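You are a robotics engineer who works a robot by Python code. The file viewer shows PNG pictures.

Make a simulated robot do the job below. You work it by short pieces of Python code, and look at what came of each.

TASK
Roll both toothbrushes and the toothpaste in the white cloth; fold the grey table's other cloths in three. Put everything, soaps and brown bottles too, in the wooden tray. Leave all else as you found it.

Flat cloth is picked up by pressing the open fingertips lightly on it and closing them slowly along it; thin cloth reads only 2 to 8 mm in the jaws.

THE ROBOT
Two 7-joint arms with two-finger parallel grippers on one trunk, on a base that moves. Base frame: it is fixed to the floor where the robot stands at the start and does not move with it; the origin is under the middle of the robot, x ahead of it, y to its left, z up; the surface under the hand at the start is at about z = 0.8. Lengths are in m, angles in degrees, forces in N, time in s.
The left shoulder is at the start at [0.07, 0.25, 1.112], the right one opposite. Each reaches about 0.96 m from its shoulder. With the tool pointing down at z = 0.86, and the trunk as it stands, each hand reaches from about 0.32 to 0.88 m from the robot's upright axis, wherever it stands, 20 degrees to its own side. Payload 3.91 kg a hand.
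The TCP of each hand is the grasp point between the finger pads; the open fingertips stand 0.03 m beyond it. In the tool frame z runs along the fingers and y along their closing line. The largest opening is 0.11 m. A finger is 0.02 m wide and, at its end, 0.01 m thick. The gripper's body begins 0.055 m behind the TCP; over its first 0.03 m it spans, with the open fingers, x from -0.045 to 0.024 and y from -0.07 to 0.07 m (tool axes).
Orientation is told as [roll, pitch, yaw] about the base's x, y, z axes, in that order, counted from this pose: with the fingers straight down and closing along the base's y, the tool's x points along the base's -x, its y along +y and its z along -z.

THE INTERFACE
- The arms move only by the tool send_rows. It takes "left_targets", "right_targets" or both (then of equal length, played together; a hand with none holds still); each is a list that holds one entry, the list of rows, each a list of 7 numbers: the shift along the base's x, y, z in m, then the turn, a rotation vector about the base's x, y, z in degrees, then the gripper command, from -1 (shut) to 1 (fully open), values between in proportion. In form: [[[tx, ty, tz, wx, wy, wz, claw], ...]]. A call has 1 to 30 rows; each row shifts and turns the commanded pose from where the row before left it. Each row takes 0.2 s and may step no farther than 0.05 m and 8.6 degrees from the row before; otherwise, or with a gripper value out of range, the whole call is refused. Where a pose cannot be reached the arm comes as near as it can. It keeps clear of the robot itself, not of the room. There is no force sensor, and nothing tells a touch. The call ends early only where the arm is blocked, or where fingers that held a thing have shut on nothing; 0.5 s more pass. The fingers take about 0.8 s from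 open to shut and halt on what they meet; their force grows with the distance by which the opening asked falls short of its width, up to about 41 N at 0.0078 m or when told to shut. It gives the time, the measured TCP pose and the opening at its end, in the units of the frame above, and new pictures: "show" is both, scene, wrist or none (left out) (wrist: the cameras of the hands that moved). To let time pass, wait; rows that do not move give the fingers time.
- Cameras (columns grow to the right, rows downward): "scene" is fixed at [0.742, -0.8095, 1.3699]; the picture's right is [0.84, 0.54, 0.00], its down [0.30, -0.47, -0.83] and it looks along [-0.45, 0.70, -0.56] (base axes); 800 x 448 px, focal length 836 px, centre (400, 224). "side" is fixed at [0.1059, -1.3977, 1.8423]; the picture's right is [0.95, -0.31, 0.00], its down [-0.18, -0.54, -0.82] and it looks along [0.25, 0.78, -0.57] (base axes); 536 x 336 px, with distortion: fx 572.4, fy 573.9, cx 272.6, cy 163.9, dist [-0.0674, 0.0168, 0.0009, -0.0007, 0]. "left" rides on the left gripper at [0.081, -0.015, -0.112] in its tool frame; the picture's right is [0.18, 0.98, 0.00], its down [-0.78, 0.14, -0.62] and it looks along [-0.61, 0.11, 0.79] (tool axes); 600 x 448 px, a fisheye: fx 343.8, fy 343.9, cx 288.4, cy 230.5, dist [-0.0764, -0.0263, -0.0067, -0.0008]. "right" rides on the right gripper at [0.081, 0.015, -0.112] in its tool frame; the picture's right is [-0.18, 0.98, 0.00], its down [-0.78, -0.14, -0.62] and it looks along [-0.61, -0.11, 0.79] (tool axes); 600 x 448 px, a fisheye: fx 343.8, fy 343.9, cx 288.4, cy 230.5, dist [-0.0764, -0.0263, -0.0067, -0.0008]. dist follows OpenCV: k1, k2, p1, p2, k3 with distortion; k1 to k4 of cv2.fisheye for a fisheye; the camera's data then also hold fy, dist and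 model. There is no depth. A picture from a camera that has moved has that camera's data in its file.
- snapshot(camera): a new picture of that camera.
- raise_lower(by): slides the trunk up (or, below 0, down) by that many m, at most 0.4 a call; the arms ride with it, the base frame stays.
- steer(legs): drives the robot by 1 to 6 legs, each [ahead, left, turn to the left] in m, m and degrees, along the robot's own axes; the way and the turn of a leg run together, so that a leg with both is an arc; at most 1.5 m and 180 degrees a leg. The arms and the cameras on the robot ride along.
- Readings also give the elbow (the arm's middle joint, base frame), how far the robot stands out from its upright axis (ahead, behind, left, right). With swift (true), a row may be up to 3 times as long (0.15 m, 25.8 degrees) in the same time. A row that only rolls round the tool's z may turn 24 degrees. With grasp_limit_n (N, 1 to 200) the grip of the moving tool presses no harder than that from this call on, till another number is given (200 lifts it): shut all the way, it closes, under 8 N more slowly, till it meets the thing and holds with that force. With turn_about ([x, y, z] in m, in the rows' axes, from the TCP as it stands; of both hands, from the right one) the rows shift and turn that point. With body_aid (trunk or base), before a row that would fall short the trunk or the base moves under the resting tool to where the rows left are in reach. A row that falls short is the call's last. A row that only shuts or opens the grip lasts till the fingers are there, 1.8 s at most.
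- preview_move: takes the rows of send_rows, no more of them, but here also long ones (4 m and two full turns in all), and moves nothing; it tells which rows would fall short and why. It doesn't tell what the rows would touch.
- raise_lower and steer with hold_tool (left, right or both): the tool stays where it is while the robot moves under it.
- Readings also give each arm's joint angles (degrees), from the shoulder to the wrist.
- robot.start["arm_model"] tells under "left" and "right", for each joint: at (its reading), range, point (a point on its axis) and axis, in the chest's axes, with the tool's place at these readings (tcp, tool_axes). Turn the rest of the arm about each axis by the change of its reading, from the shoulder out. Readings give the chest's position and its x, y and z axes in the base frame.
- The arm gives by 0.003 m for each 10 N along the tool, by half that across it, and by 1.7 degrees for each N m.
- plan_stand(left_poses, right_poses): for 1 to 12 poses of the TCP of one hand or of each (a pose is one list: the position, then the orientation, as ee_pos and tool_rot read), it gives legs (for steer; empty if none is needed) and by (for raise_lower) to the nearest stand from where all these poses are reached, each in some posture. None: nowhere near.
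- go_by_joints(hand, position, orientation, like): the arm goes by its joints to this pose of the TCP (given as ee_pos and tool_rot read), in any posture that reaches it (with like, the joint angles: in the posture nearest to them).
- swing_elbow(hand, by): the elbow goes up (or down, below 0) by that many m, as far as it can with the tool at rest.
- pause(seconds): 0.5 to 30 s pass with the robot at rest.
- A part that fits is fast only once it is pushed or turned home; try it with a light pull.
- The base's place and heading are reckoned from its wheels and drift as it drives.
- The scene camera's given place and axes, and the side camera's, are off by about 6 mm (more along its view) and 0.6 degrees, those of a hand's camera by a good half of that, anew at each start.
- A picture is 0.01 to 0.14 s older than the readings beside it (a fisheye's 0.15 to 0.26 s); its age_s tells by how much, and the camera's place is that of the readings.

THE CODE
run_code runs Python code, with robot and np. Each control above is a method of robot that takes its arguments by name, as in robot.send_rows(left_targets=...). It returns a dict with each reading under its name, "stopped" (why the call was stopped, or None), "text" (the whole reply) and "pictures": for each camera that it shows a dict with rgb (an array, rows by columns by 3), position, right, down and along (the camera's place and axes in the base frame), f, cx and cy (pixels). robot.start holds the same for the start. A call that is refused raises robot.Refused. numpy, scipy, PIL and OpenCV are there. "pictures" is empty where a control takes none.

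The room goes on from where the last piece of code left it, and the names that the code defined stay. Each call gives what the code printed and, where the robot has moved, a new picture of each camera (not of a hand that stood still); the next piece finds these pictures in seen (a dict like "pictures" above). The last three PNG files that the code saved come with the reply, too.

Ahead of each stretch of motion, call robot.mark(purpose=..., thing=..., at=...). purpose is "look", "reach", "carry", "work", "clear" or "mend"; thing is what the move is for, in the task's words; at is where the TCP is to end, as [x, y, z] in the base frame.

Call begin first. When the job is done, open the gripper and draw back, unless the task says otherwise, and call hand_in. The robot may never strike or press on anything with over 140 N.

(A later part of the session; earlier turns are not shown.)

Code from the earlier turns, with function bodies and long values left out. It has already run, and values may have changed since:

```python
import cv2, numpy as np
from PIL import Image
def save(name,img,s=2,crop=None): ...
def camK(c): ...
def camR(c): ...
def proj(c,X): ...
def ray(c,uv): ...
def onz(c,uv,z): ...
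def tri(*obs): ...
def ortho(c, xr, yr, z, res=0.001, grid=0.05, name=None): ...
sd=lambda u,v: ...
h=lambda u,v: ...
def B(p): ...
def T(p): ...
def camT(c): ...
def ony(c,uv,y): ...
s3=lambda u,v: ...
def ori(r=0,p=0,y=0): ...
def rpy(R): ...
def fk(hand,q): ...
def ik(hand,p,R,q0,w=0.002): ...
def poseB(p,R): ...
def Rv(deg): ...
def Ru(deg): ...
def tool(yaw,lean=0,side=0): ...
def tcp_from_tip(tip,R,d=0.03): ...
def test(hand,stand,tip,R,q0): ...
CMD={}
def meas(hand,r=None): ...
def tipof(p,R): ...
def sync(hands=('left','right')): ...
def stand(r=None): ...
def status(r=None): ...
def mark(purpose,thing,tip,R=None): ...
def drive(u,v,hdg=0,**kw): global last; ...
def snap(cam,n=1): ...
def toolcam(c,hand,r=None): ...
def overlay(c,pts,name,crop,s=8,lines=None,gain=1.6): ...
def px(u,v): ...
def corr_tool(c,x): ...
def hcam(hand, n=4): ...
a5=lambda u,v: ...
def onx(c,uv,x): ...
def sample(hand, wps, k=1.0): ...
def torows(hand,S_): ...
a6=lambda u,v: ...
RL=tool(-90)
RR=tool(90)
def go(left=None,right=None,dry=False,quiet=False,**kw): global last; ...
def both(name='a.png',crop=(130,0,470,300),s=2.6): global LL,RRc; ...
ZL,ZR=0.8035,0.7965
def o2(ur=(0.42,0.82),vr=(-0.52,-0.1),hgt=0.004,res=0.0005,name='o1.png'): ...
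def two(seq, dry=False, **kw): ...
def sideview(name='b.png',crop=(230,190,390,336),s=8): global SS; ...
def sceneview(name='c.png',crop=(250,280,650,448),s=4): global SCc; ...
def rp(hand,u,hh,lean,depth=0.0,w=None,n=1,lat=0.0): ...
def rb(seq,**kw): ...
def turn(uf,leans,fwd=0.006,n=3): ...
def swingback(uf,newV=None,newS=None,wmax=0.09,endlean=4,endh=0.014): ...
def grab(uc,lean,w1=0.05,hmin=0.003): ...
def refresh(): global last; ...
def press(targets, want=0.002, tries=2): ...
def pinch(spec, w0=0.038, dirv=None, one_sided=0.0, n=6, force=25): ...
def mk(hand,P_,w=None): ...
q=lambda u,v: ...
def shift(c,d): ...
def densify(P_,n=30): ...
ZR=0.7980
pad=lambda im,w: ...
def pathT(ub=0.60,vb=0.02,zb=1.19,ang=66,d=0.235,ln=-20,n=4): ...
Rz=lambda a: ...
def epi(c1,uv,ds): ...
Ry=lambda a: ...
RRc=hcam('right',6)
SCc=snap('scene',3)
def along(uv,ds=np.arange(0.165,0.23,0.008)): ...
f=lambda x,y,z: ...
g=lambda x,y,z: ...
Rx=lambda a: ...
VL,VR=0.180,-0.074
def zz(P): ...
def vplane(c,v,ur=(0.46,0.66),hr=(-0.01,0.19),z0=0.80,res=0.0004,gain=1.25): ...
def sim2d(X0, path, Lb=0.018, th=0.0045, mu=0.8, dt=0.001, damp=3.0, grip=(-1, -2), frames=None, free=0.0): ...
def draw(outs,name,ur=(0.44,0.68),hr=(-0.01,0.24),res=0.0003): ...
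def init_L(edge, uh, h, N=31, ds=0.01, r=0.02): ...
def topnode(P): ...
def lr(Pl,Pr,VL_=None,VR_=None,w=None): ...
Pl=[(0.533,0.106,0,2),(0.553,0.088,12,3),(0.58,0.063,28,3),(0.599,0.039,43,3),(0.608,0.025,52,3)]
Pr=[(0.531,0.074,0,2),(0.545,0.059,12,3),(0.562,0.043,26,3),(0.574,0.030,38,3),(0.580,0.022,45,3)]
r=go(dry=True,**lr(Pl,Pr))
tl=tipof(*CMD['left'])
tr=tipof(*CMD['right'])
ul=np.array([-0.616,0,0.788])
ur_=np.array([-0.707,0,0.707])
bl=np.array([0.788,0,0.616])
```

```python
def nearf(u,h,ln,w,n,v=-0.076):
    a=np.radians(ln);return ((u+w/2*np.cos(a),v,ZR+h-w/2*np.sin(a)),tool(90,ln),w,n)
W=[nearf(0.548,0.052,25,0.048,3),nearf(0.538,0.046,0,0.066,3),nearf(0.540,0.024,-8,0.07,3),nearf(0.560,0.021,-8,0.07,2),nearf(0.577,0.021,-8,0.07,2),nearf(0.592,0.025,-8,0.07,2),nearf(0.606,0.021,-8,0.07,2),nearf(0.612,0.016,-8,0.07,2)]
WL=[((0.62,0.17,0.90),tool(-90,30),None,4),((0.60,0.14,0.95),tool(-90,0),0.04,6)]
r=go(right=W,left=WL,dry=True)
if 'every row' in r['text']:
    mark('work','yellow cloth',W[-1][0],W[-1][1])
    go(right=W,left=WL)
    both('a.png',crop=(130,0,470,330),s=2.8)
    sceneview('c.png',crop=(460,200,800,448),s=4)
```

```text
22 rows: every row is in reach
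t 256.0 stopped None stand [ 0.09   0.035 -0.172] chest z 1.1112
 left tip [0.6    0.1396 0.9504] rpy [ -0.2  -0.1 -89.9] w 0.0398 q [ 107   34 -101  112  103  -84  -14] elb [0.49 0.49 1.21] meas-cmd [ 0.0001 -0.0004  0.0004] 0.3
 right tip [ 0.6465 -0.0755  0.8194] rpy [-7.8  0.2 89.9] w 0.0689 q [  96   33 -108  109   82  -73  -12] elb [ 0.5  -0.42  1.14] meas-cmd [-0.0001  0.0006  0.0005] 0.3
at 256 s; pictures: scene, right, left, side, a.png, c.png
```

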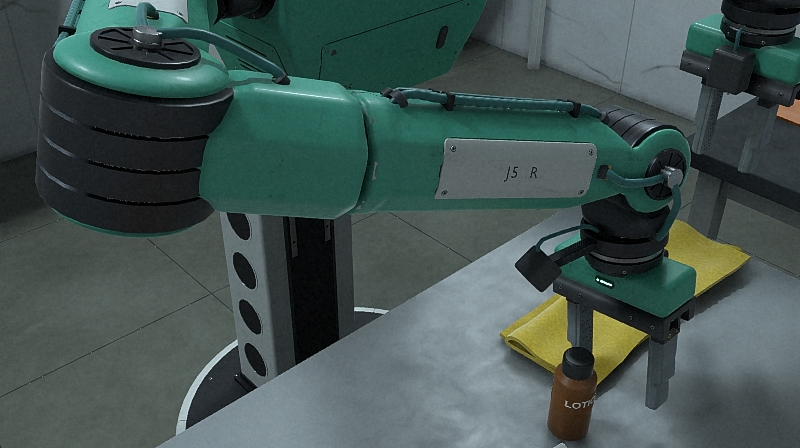

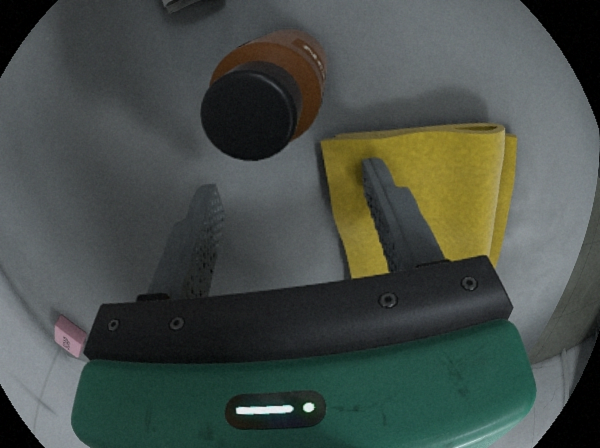

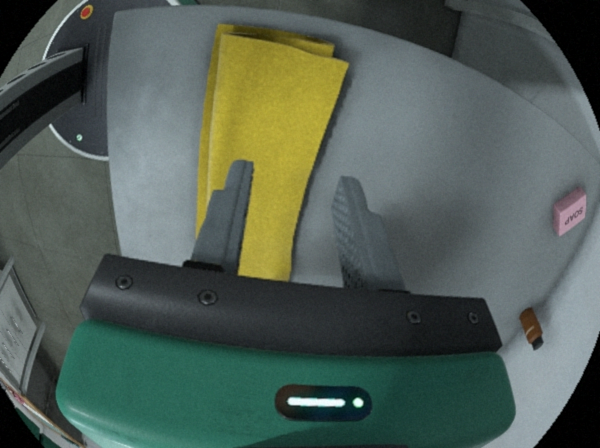

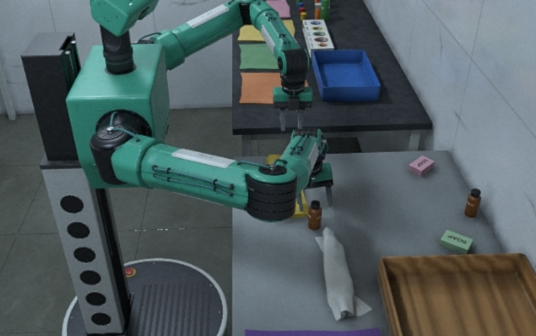

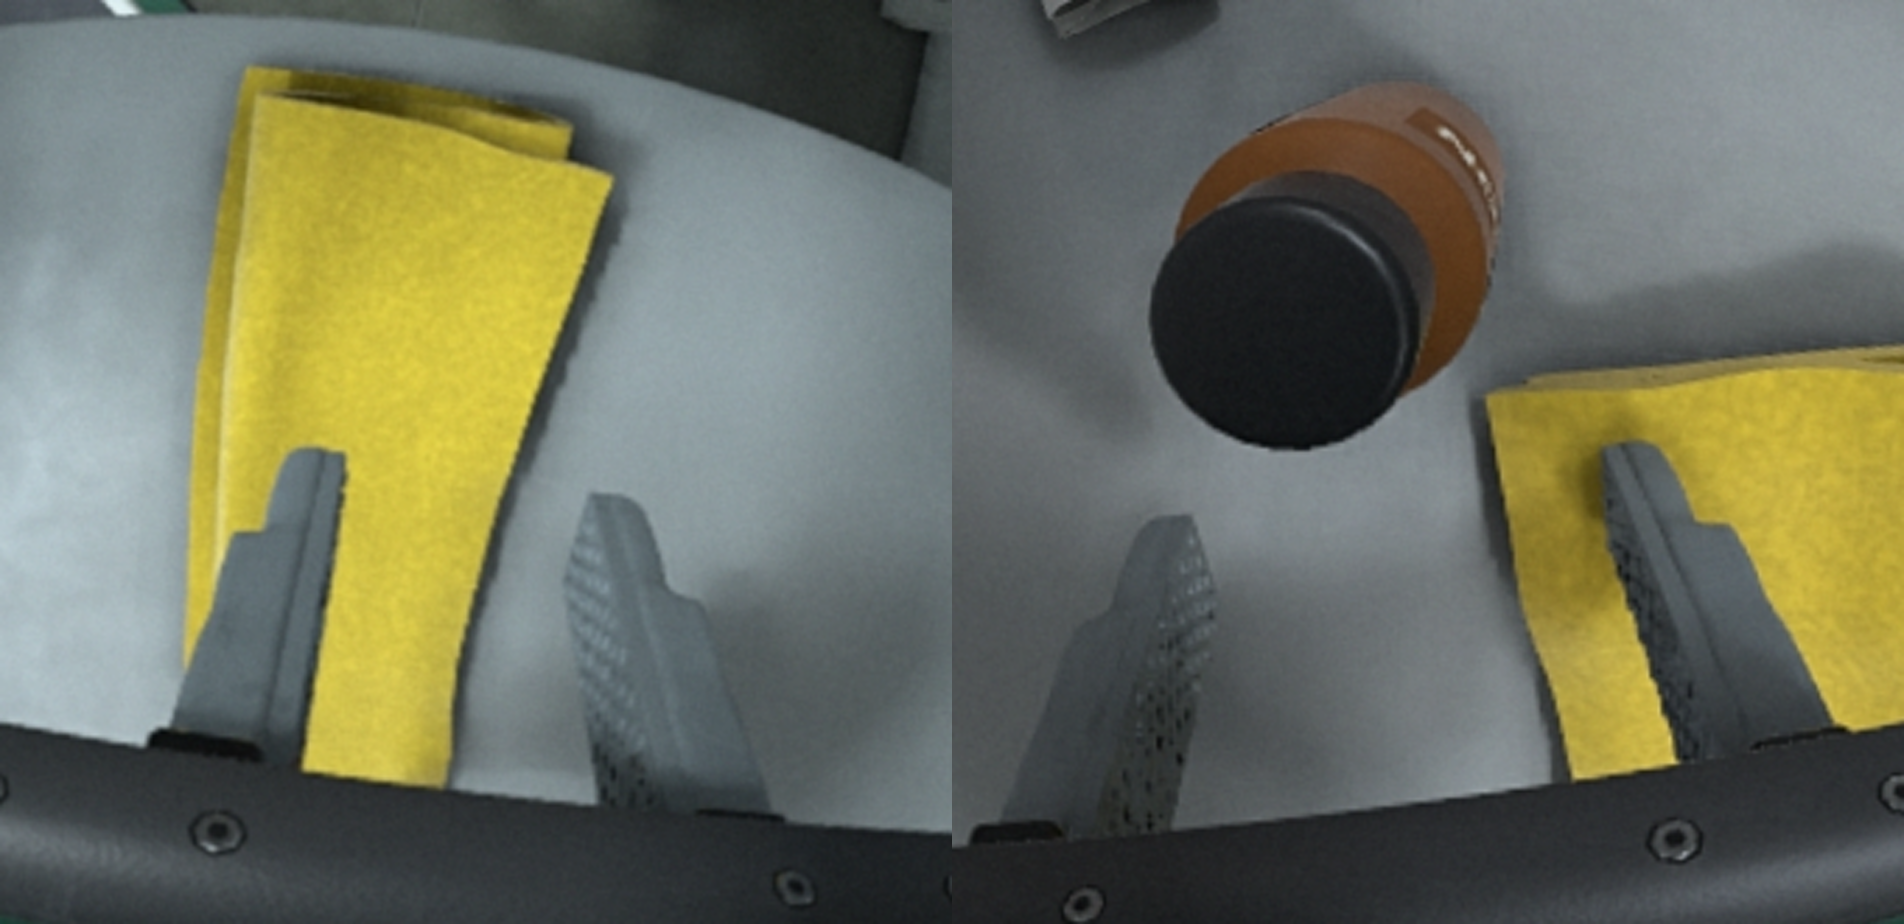

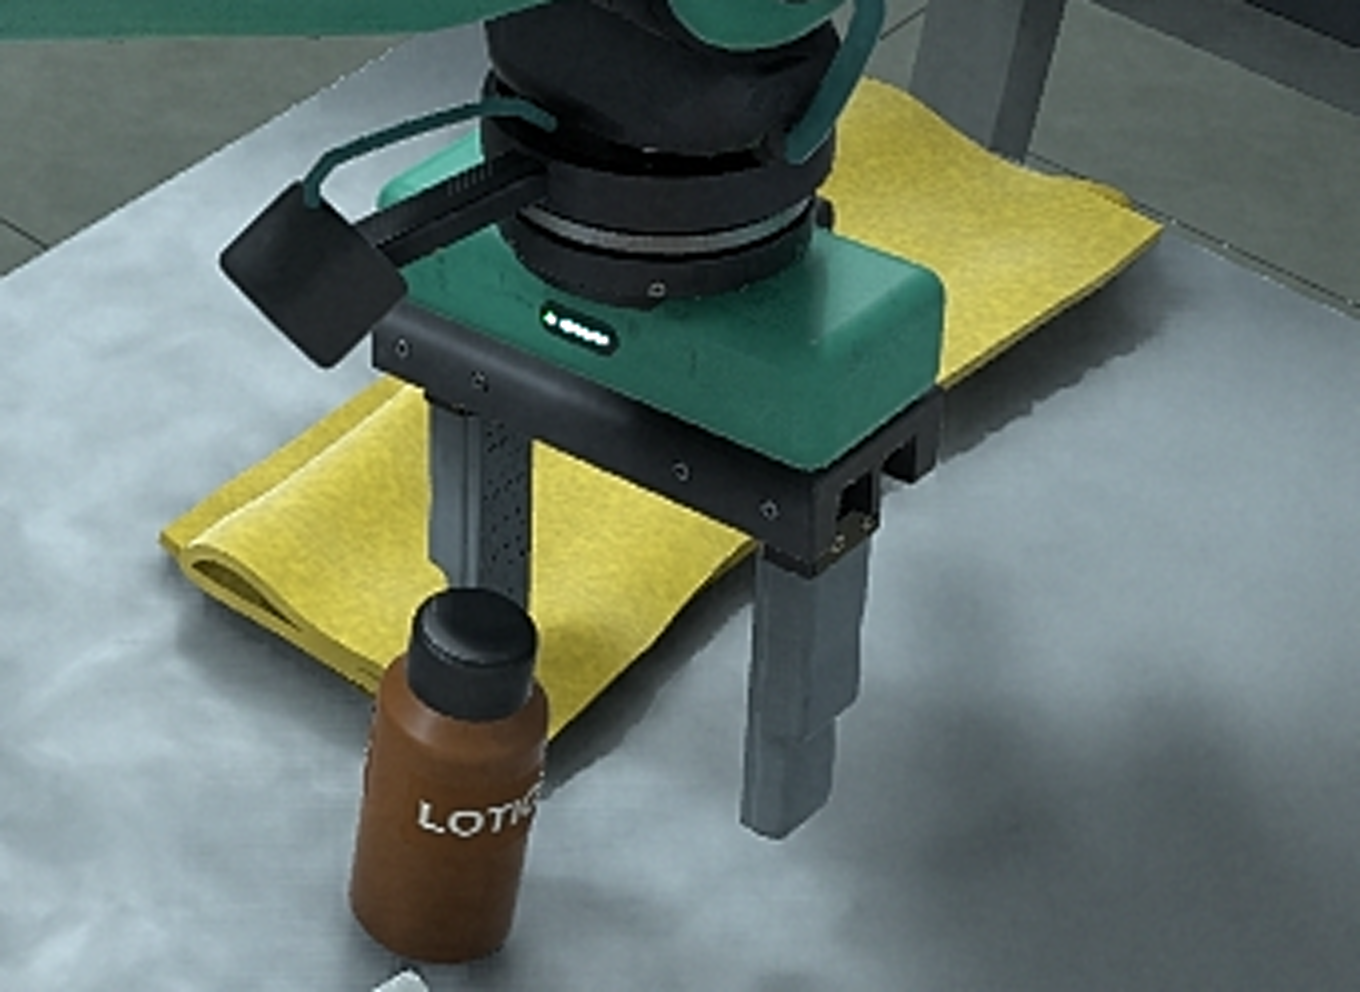

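```python
WR=[((0.645,-0.072,0.86),tool(90,-6),None,2),((0.68,-0.058,0.93),RR,0.042,3),((0.70,-0.055,0.95),RR,None,2)]
WL=[((0.708,0.125,0.955),RL,0.042,7)]
mark('clear','yellow cloth',WR[-1][0],RR)
go(right=WR,left=WL)
both('a.png',crop=(130,0,470,330),s=2.8)
o2((0.46,0.68),(-0.14,0.22),hgt=0.009,res=0.0005,name='o1.png')
mark('reach','purple cloth',(0.64,-0.55,0.95),RL)
drive(0.02,-0.64)
both('b.png',crop=(0,0,600,448),s=1.6)
```

```text
t 257.9 stopped None stand [ 0.09   0.035 -0.172] chest z 1.1109
 left tip [0.7076 0.1244 0.9549] rpy [ -0.3  -0.1 -89.9] w 0.0398 q [ 104   26 -100   90  103  -86  -27] elb [0.52 0.44 1.2 ] meas-cmd [-0.0003 -0.0006 -0.0001] 0.3
 right tip [ 0.6996 -0.0551  0.9512] rpy [ 0.2 -0.1 89.8] w 0.0421 q [ 104   27 -100   92  102  -86  -26] elb [ 0.51 -0.38  1.19] meas-cmd [-0.0003 -0.0002  0.0012] 0.3
t 261.7 stopped None stand [ 0.023 -0.647  0.428] chest z 1.1116
 left tip [ 0.64   -0.5511  0.9552] rpy [  0.    0.1 -89.3] w 0.0398 q [ 104   26 -100   91  103  -86  -27] elb [ 0.45 -0.23  1.2 ] meas-cmd [0. 0. 0.] 0.0
 right tip [ 0.6335 -0.7309  0.9501] rpy [ 0.2 -0.1 90.4] w 0.0421 q [ 104   27 -100   92  102  -86  -26] elb [ 0.45 -1.06  1.2 ] meas-cmd [0. 0. 0.] 0.0
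at 262 s; pictures: scene, right, left, side, a.png, o1.png, b.png
```

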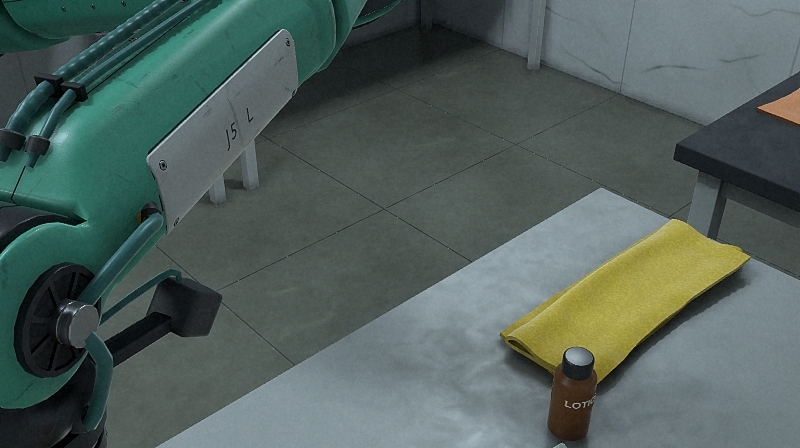

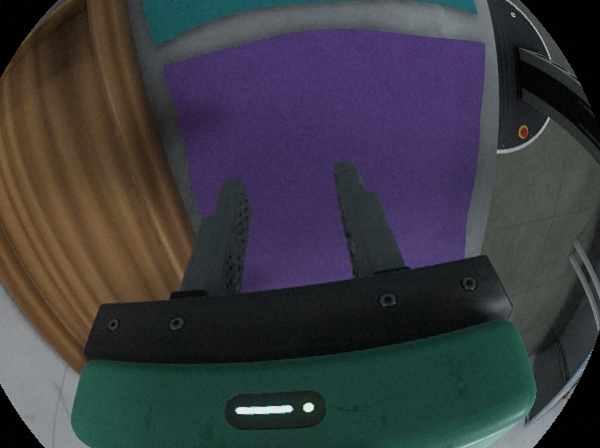

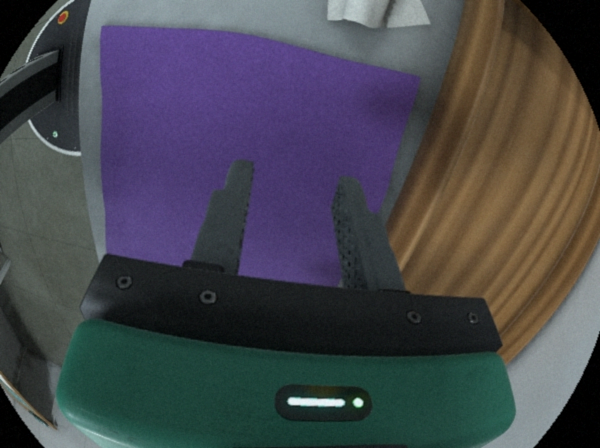

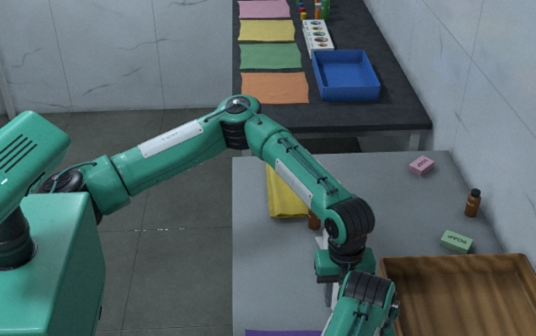

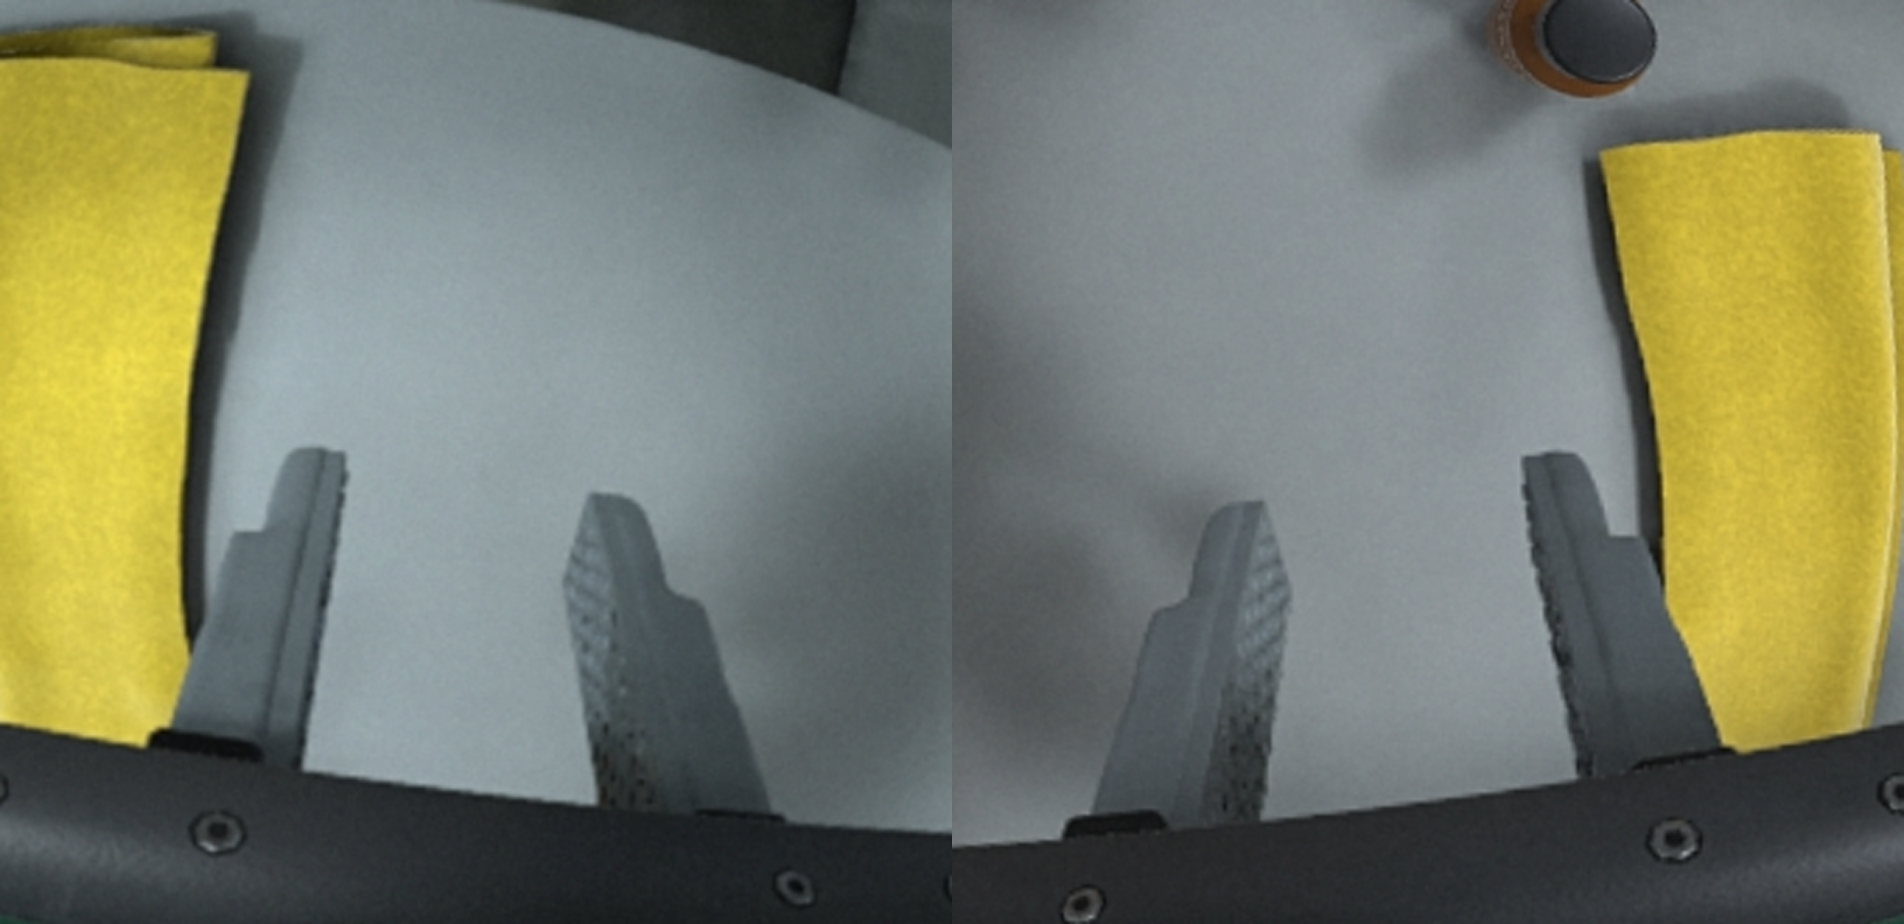

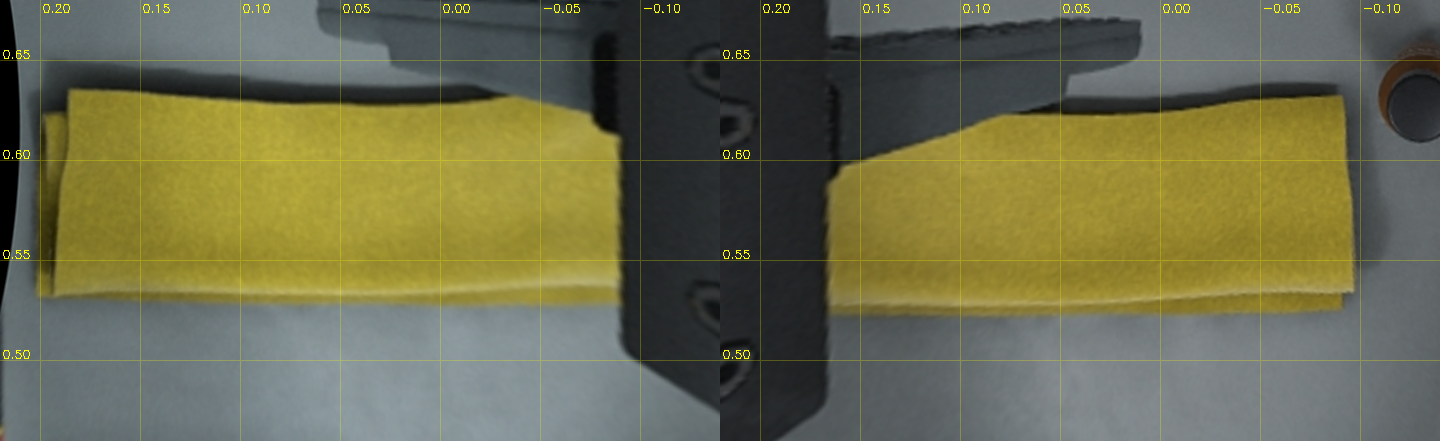

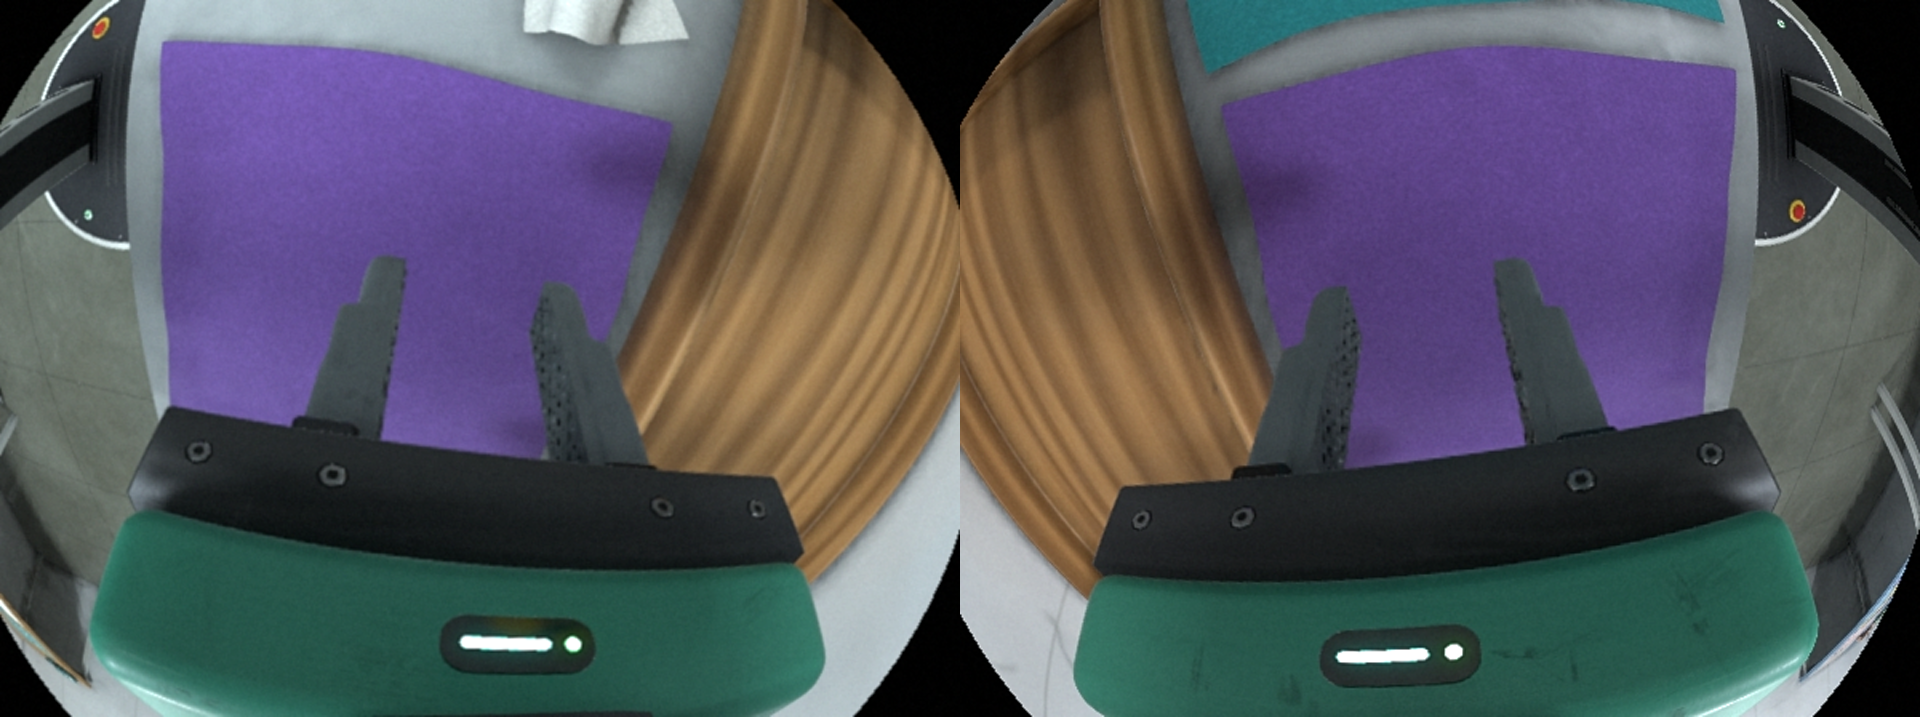

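```python
o2((0.39,0.82),(-0.85,-0.44),hgt=0.002,res=0.0005,name='o1.png')
def simmid(edge,path,sg=20,Lb=0.012,th=0.003,mu=0.8,dt=0.001,damp=3.0,N=31,ds=0.01):
    # strip pinched at node sg; path (u,h,lean,seconds) of the fingertips, u None = released
    up=edge+sg*ds;X=np.zeros((N,2));X[:,1]=th/2;i=np.arange(N)
    X[:,0]=np.where(i<sg,up-0.002-(sg-1-i)*ds,up+0.002+(i-sg-1)*ds);X[sg]=[up,th/2+0.0098]
    V=np.zeros_like(X);g=9.81;kb=g*Lb**3/ds**2;ks=2.5e5;kc=5e4;out=[X.copy()]
    I,J=np.meshgrid(np.arange(N),np.arange(N-1),indexing='ij');far=(np.abs(I-J-0.5)>2.2)
    cur=np.array([up,th/2,0.0]);a0=np.zeros(N-2)
    for (u,h,ln,Tt) in path:
        n=int(Tt/dt);tgt=np.array([u,h,ln]) if u is not None else None
        for k in range(n):
            F=np.zeros_like(X);F[:,1]-=g
            E=X[1:]-X[:-1];l=np.linalg.norm(E,axis=1);t=E/l[:,None]
            fs=(ks*(l-ds)+60*((V[1:]-V[:-1])*t).sum(1))[:,None]*t;F[:-1]+=fs;F[1:]-=fs
            a=np.arctan2(t[:-1,0]*t[1:,1]-t[:-1,1]*t[1:,0],(t[:-1]*t[1:]).sum(1))
            a0=np.clip(a0,a-0.9,a+0.9)
            nrm=np.stack([-t[:,1],t[:,0]],1)/l[:,None];M=(kb*(a-a0))[:,None]
            F[2:]-=M*nrm[1:];F[1:-1]+=M*(nrm[1:]+nrm[:-1]);F[:-2]-=M*nrm[:-1]
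            pen=np.clip(th/2-X[:,1],0,None);fn=np.clip(kc*pen-(pen>0)*150*V[:,1],0,None);F[:,1]+=fn
            F[:,0]-=np.clip(V[:,0]*600,-mu*fn,mu*fn)
            D=X[:,None]-X[None,:-1];s=np.clip((D*t[None]).sum(2)/l[None],0,1);C=D-s[...,None]*E[None];d=np.linalg.norm(C,axis=2)
            ii,jj=np.nonzero((d<th)&far)
            if len(ii):
                nn=C[ii,jj]/d[ii,jj][:,None];ss=s[ii,jj][:,None];vr=V[ii]-(V[jj]*(1-ss)+V[jj+1]*ss);vn=(vr*nn).sum(1)
                f=np.clip(kc*0.4*(th-d[ii,jj])-40*vn,0,None);tt=np.stack([-nn[:,1],nn[:,0]],1)
                ff=f[:,None]*nn-np.clip((vr*tt).sum(1)*150,-mu*f,mu*f)[:,None]*tt
                np.add.at(F,ii,ff);np.add.at(F,jj,-ff*(1-ss));np.add.at(F,jj+1,-ff*ss)
            V+=dt*(F-damp*V);X+=dt*V
            if tgt is not None:
                p=cur+(tgt-cur)*(k+1)/n;r=np.radians(p[2]);b=np.array([np.sin(r),np.cos(r)]);y=np.array([np.cos(r),-np.sin(r)])
                X[sg]=p[:2]+b*0.0098;X[sg-1]=p[:2]-y*0.002;X[sg+1]=p[:2]+y*0.002;V[sg-1:sg+2]=0
        if tgt is not None: cur=tgt
        out.append(X.copy())
    return out
pm=[(0.635,0.025,0,.4),(0.61,0.06,-8,.5),(0.57,0.085,-18,.5),(0.53,0.085,-28,.5),(0.495,0.065,-40,.5),(0.472,0.038,-48,.5),(0.462,0.016,-52,.5),(None,0,0,1.0)]
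ims=[draw(simmid(0.44,pm,Lb=Lb),None,ur=(0.42,0.76),hr=(-0.01,0.11),res=0.00022) for Lb in (0.009,0.014)]
Image.fromarray(np.vstack(ims)).save('p.png')
```

```text
at 262 s; pictures: o1.png, p.png
```

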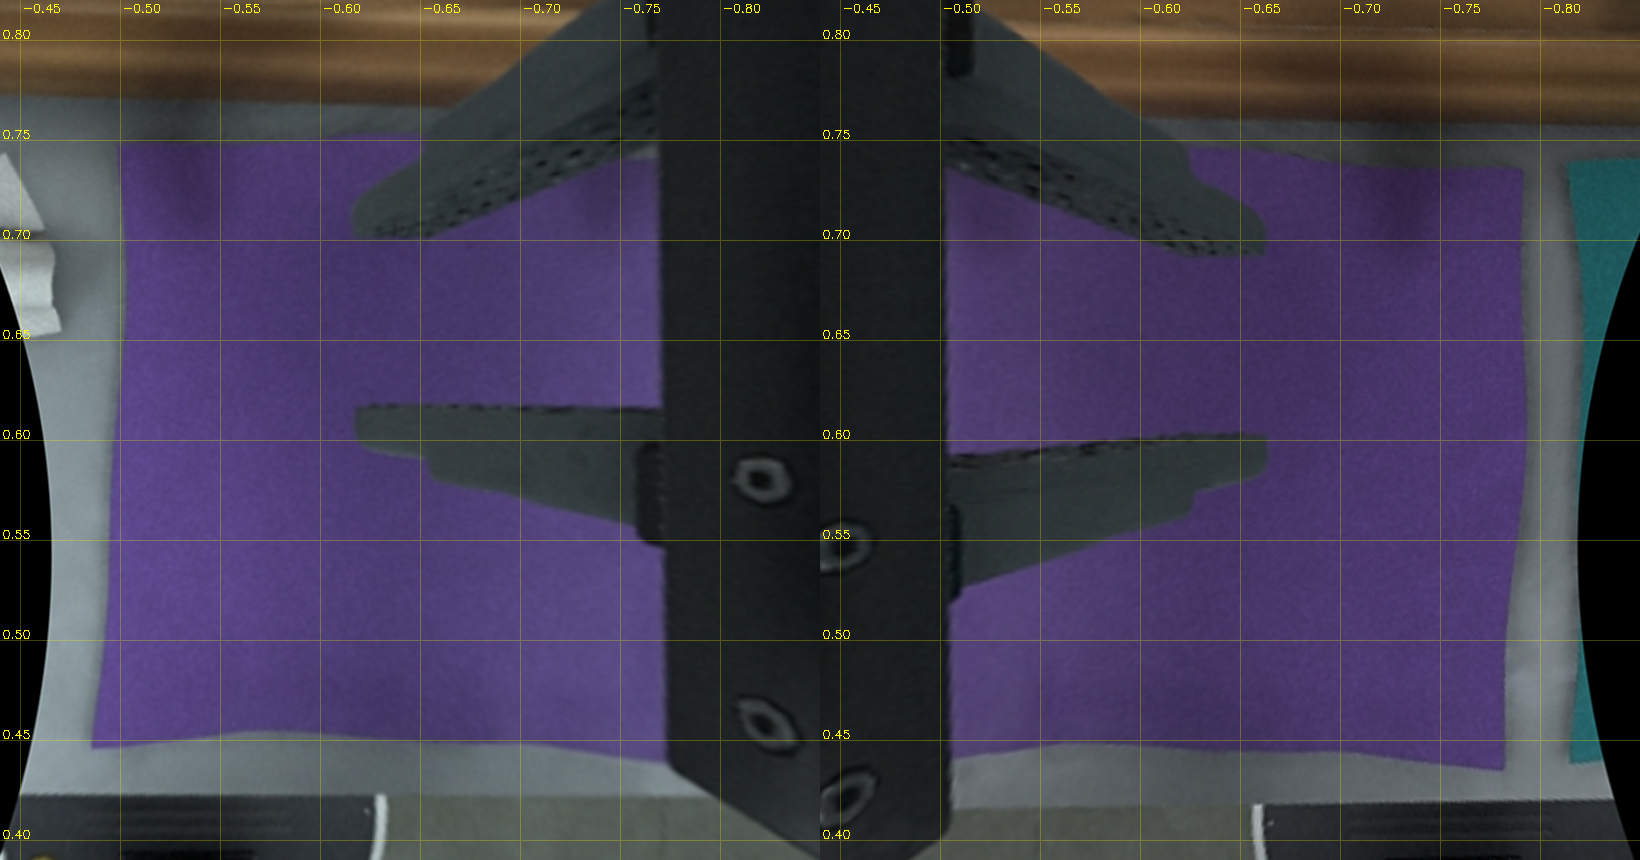

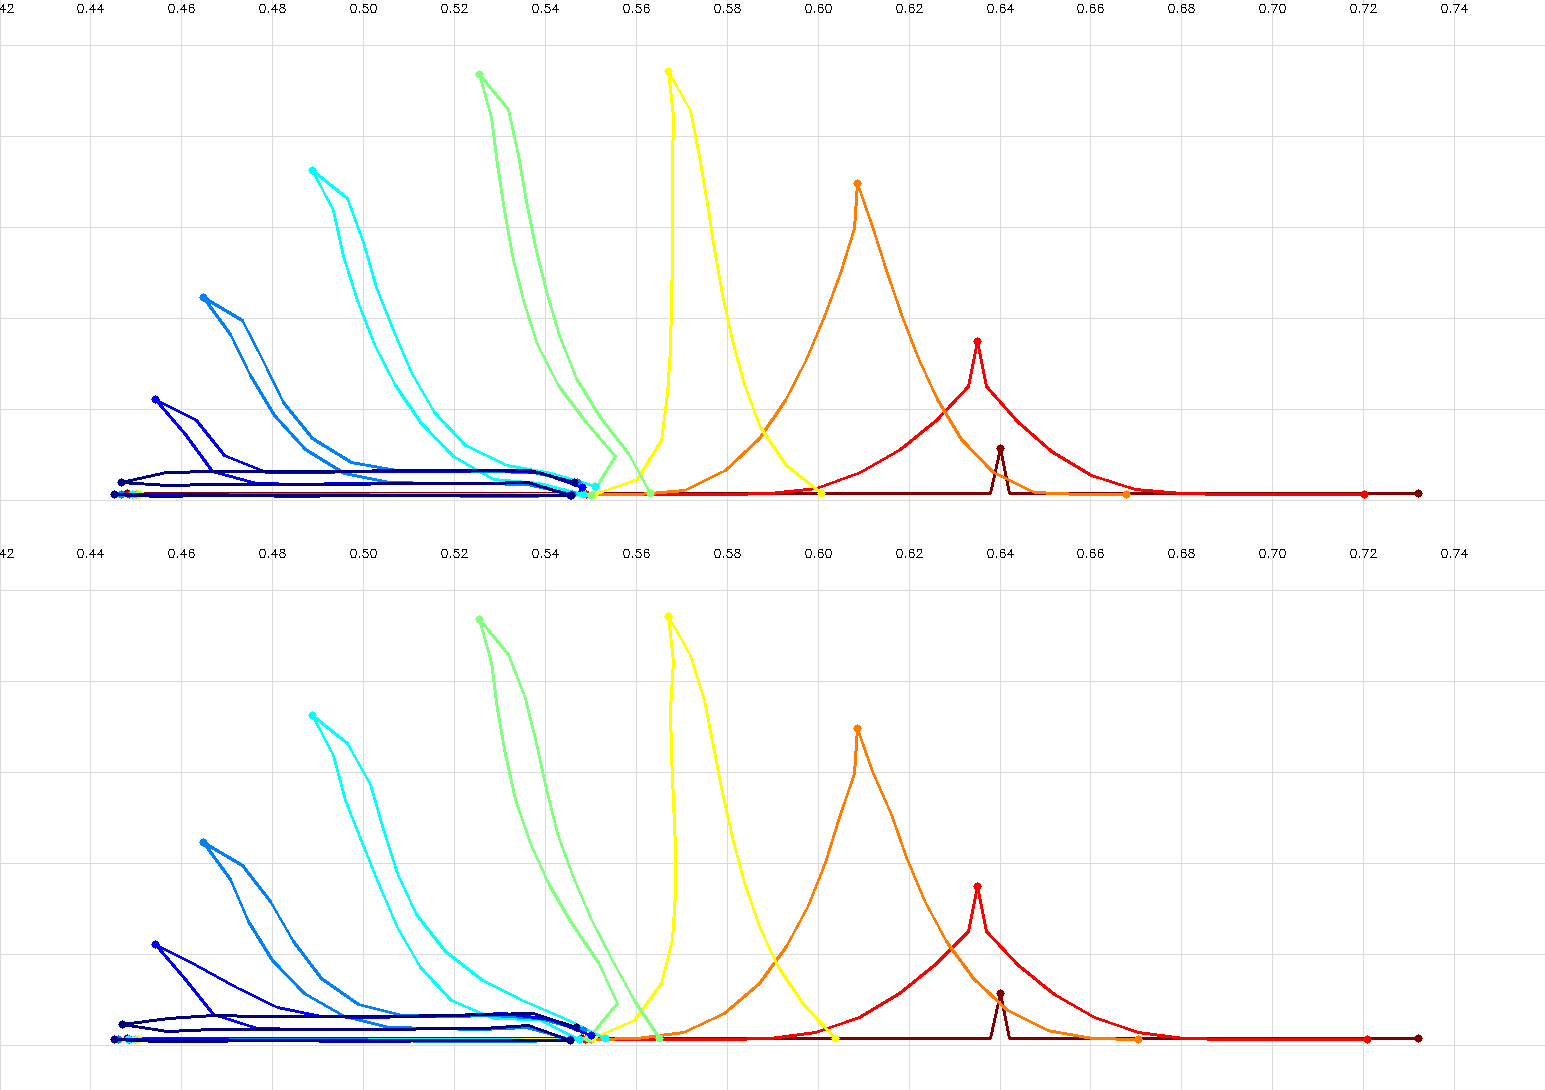

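```python
VL,VR=-0.558,-0.728
mark('reach','purple cloth',(0.651,VL,ZL),RL)
go(left=[((0.651,VL,0.85),RL,0.04,4),((0.651,VL,ZL+0.008),None,None,3),((0.651,VL,ZL),None,None,2)],
   right=[((0.639,VR,0.845),RR,0.04,4),((0.639,VR,ZR+0.007),None,None,3),((0.639,VR,ZR-0.001),None,None,2)])
press(['left','right'],want=0.0025)
dz=[(meas(h)[0]-CMD[h][0])[2] for h in ('left','right')];print(dz)
if min(dz)>0.0015:
    pinch({'left':(0,0,0),'right':(0,0,0)},w0=0.04,n=6,force=25)
both('a.png',crop=(60,0,540,330),s=2)
```

```text
t 264.3 stopped None stand [ 0.023 -0.647  0.428] chest z 1.1129
 left tip [ 0.6509 -0.5585  0.8068] rpy [  0.2   0.1 -89.8] w 0.0398 q [  92   24 -106   87   93  -75  -27] elb [ 0.46 -0.25  1.12] meas-cmd [-0.0002 -0.0005  0.0033] 0.3
 right tip [ 0.6381 -0.7284  0.7995] rpy [ 0.   0.1 89.9] w 0.0393 q [  93   25 -108   90   92  -74  -25] elb [ 0.47 -1.04  1.13] meas-cmd [-0.0009 -0.0003  0.0025] 0.1
t 264.3 stopped None stand [ 0.023 -0.647  0.428] chest z 1.1129
 left tip [ 0.6509 -0.5585  0.8068] rpy [  0.2   0.1 -89.8] w 0.0398 q [  92   24 -106   87   93  -75  -27] elb [ 0.46 -0.25  1.12] meas-cmd [-0.0002 -0.0005  0.0033] 0.3
 right tip [ 0.6381 -0.7284  0.7995] rpy [ 0.   0.1 89.9] w 0.0393 q [  93   25 -108   90   92  -74  -25] elb [ 0.47 -1.04  1.13] meas-cmd [-0.0009 -0.0003  0.0025] 0.1
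[np.float64(0.0032999999999998586), np.float64(0.0024999999999998357)]
t 267.1 stopped None stand [ 0.023 -0.647  0.428] chest z 1.1127
 left tip [ 0.6508 -0.5596  0.8075] rpy [  0.4  -0.2 -90.1] w 0.0047 q [  92   24 -106   87   93  -75  -28] elb [ 0.46 -0.25  1.12] meas-cmd [-0.0004 -0.0015  0.004 ] 0.5
 right tip [ 0.6382 -0.7282  0.7999] rpy [-0.  -0.3 90.2] w 0.0044 q [  93   25 -107   90   92  -74  -25] elb [ 0.47 -1.04  1.12] meas-cmd [-0.0008 -0.0003  0.0029] 0.4
at 267 s; pictures: scene, right, left, side, a.png
```

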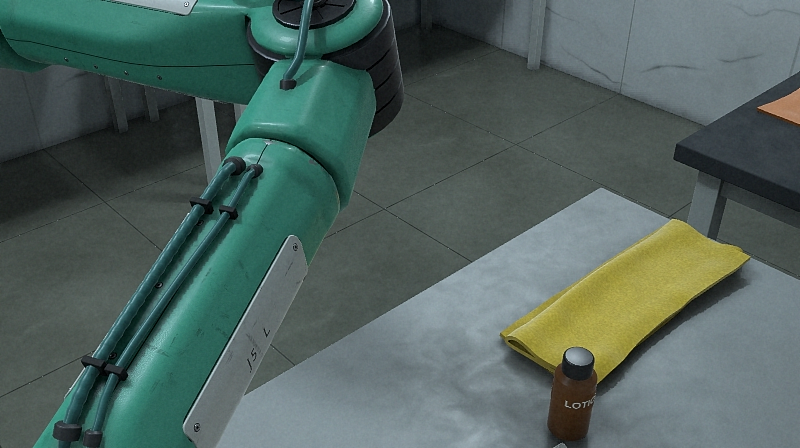

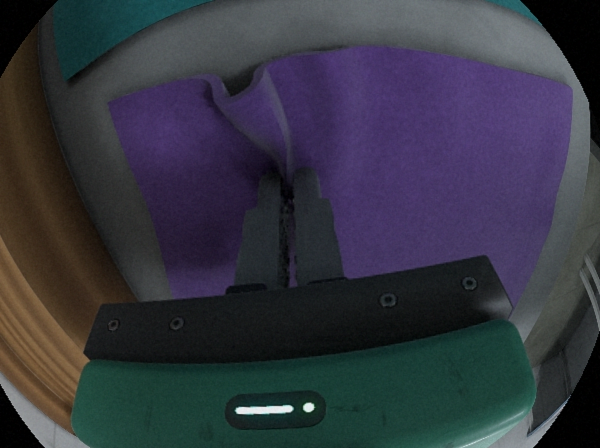

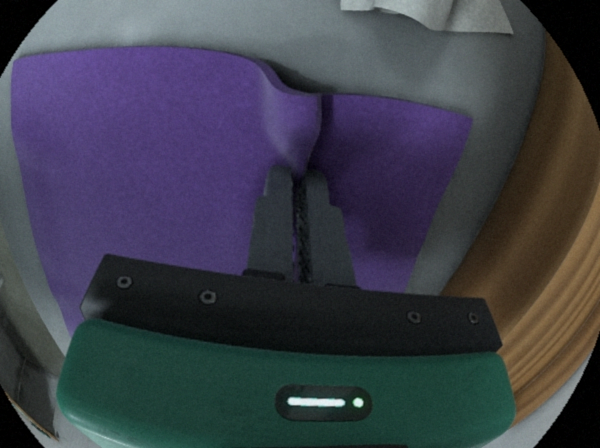

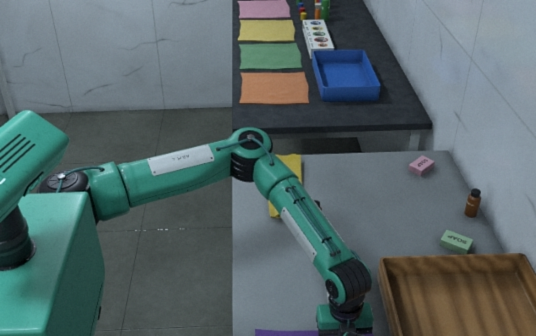

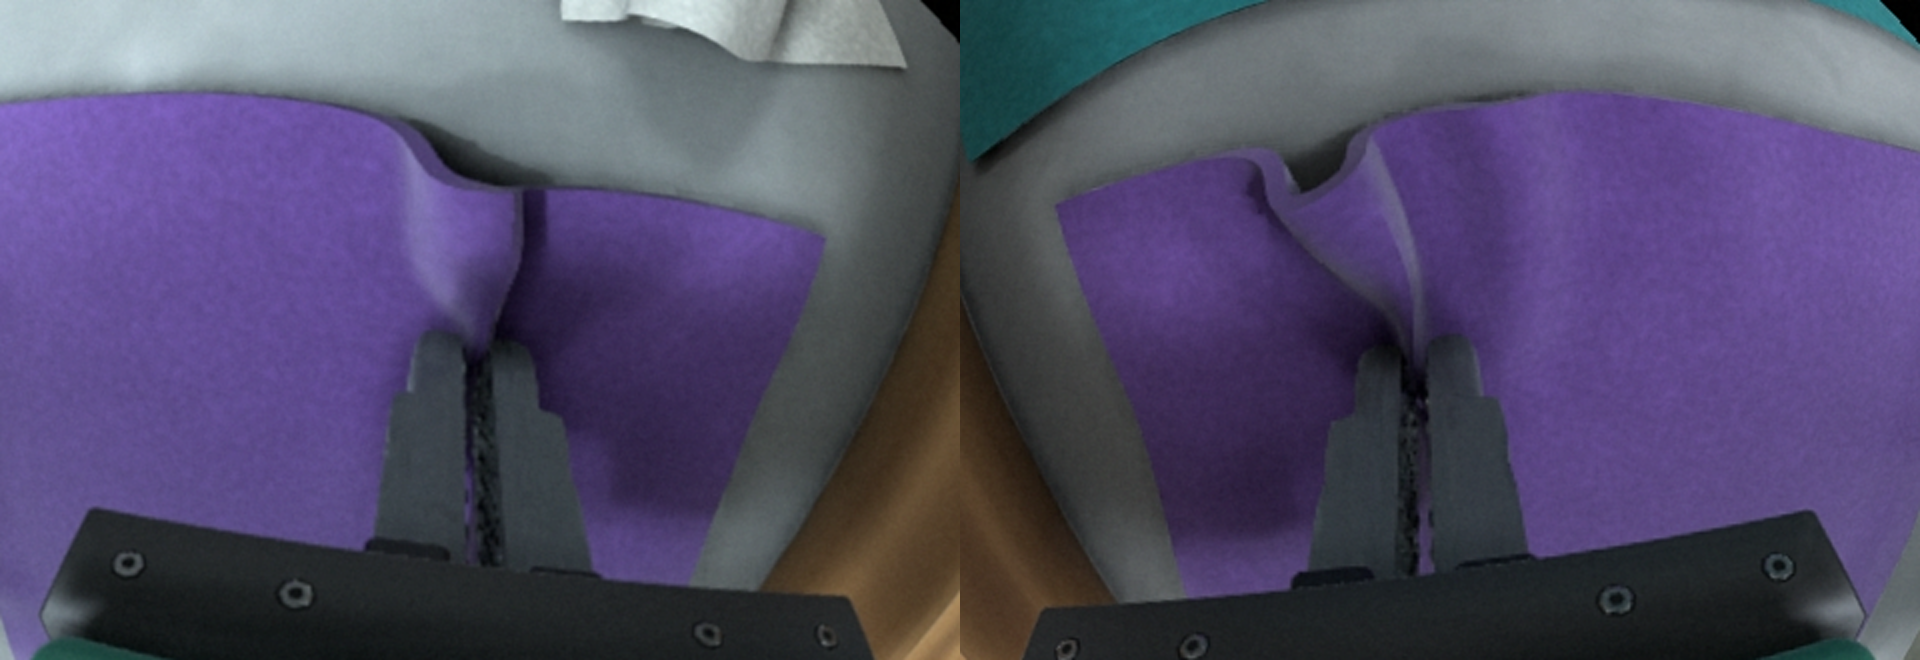

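```python
o2((0.39,0.82),(-0.85,-0.44),hgt=0.003,res=0.0005,name='o1.png')
def midfold(eL,eR,pL,pR,VL_,VR_,hend=0.02):
    # e: near edge, p: pinch, each in its own arm's reading
    out={}
    for hd,e,p,v,Z,yw in (('left',eL,pL,VL_,ZL,-90),('right',eR,pR,VR_,ZR,90)):
        P=[(p-0.005,0.027,0,2),(p-0.028,0.060,-8,3),(e+0.120,0.082,-18,3),(e+0.082,0.081,-28,3),(e+0.050,0.062,-40,3),(e+0.030,0.038,-48,3),(e+0.021,hend,-52,3)]
        out[hd]=[((u,v,Z+h),tool(yw,ln),None,n) for u,h,ln,n in P]
    return out
r=go(dry=True,**midfold(0.468,0.459,0.651,0.639,VL,VR))
```

```text
20 rows: every row is in reach
at 267 s; pictures: scene, side, o1.png
```

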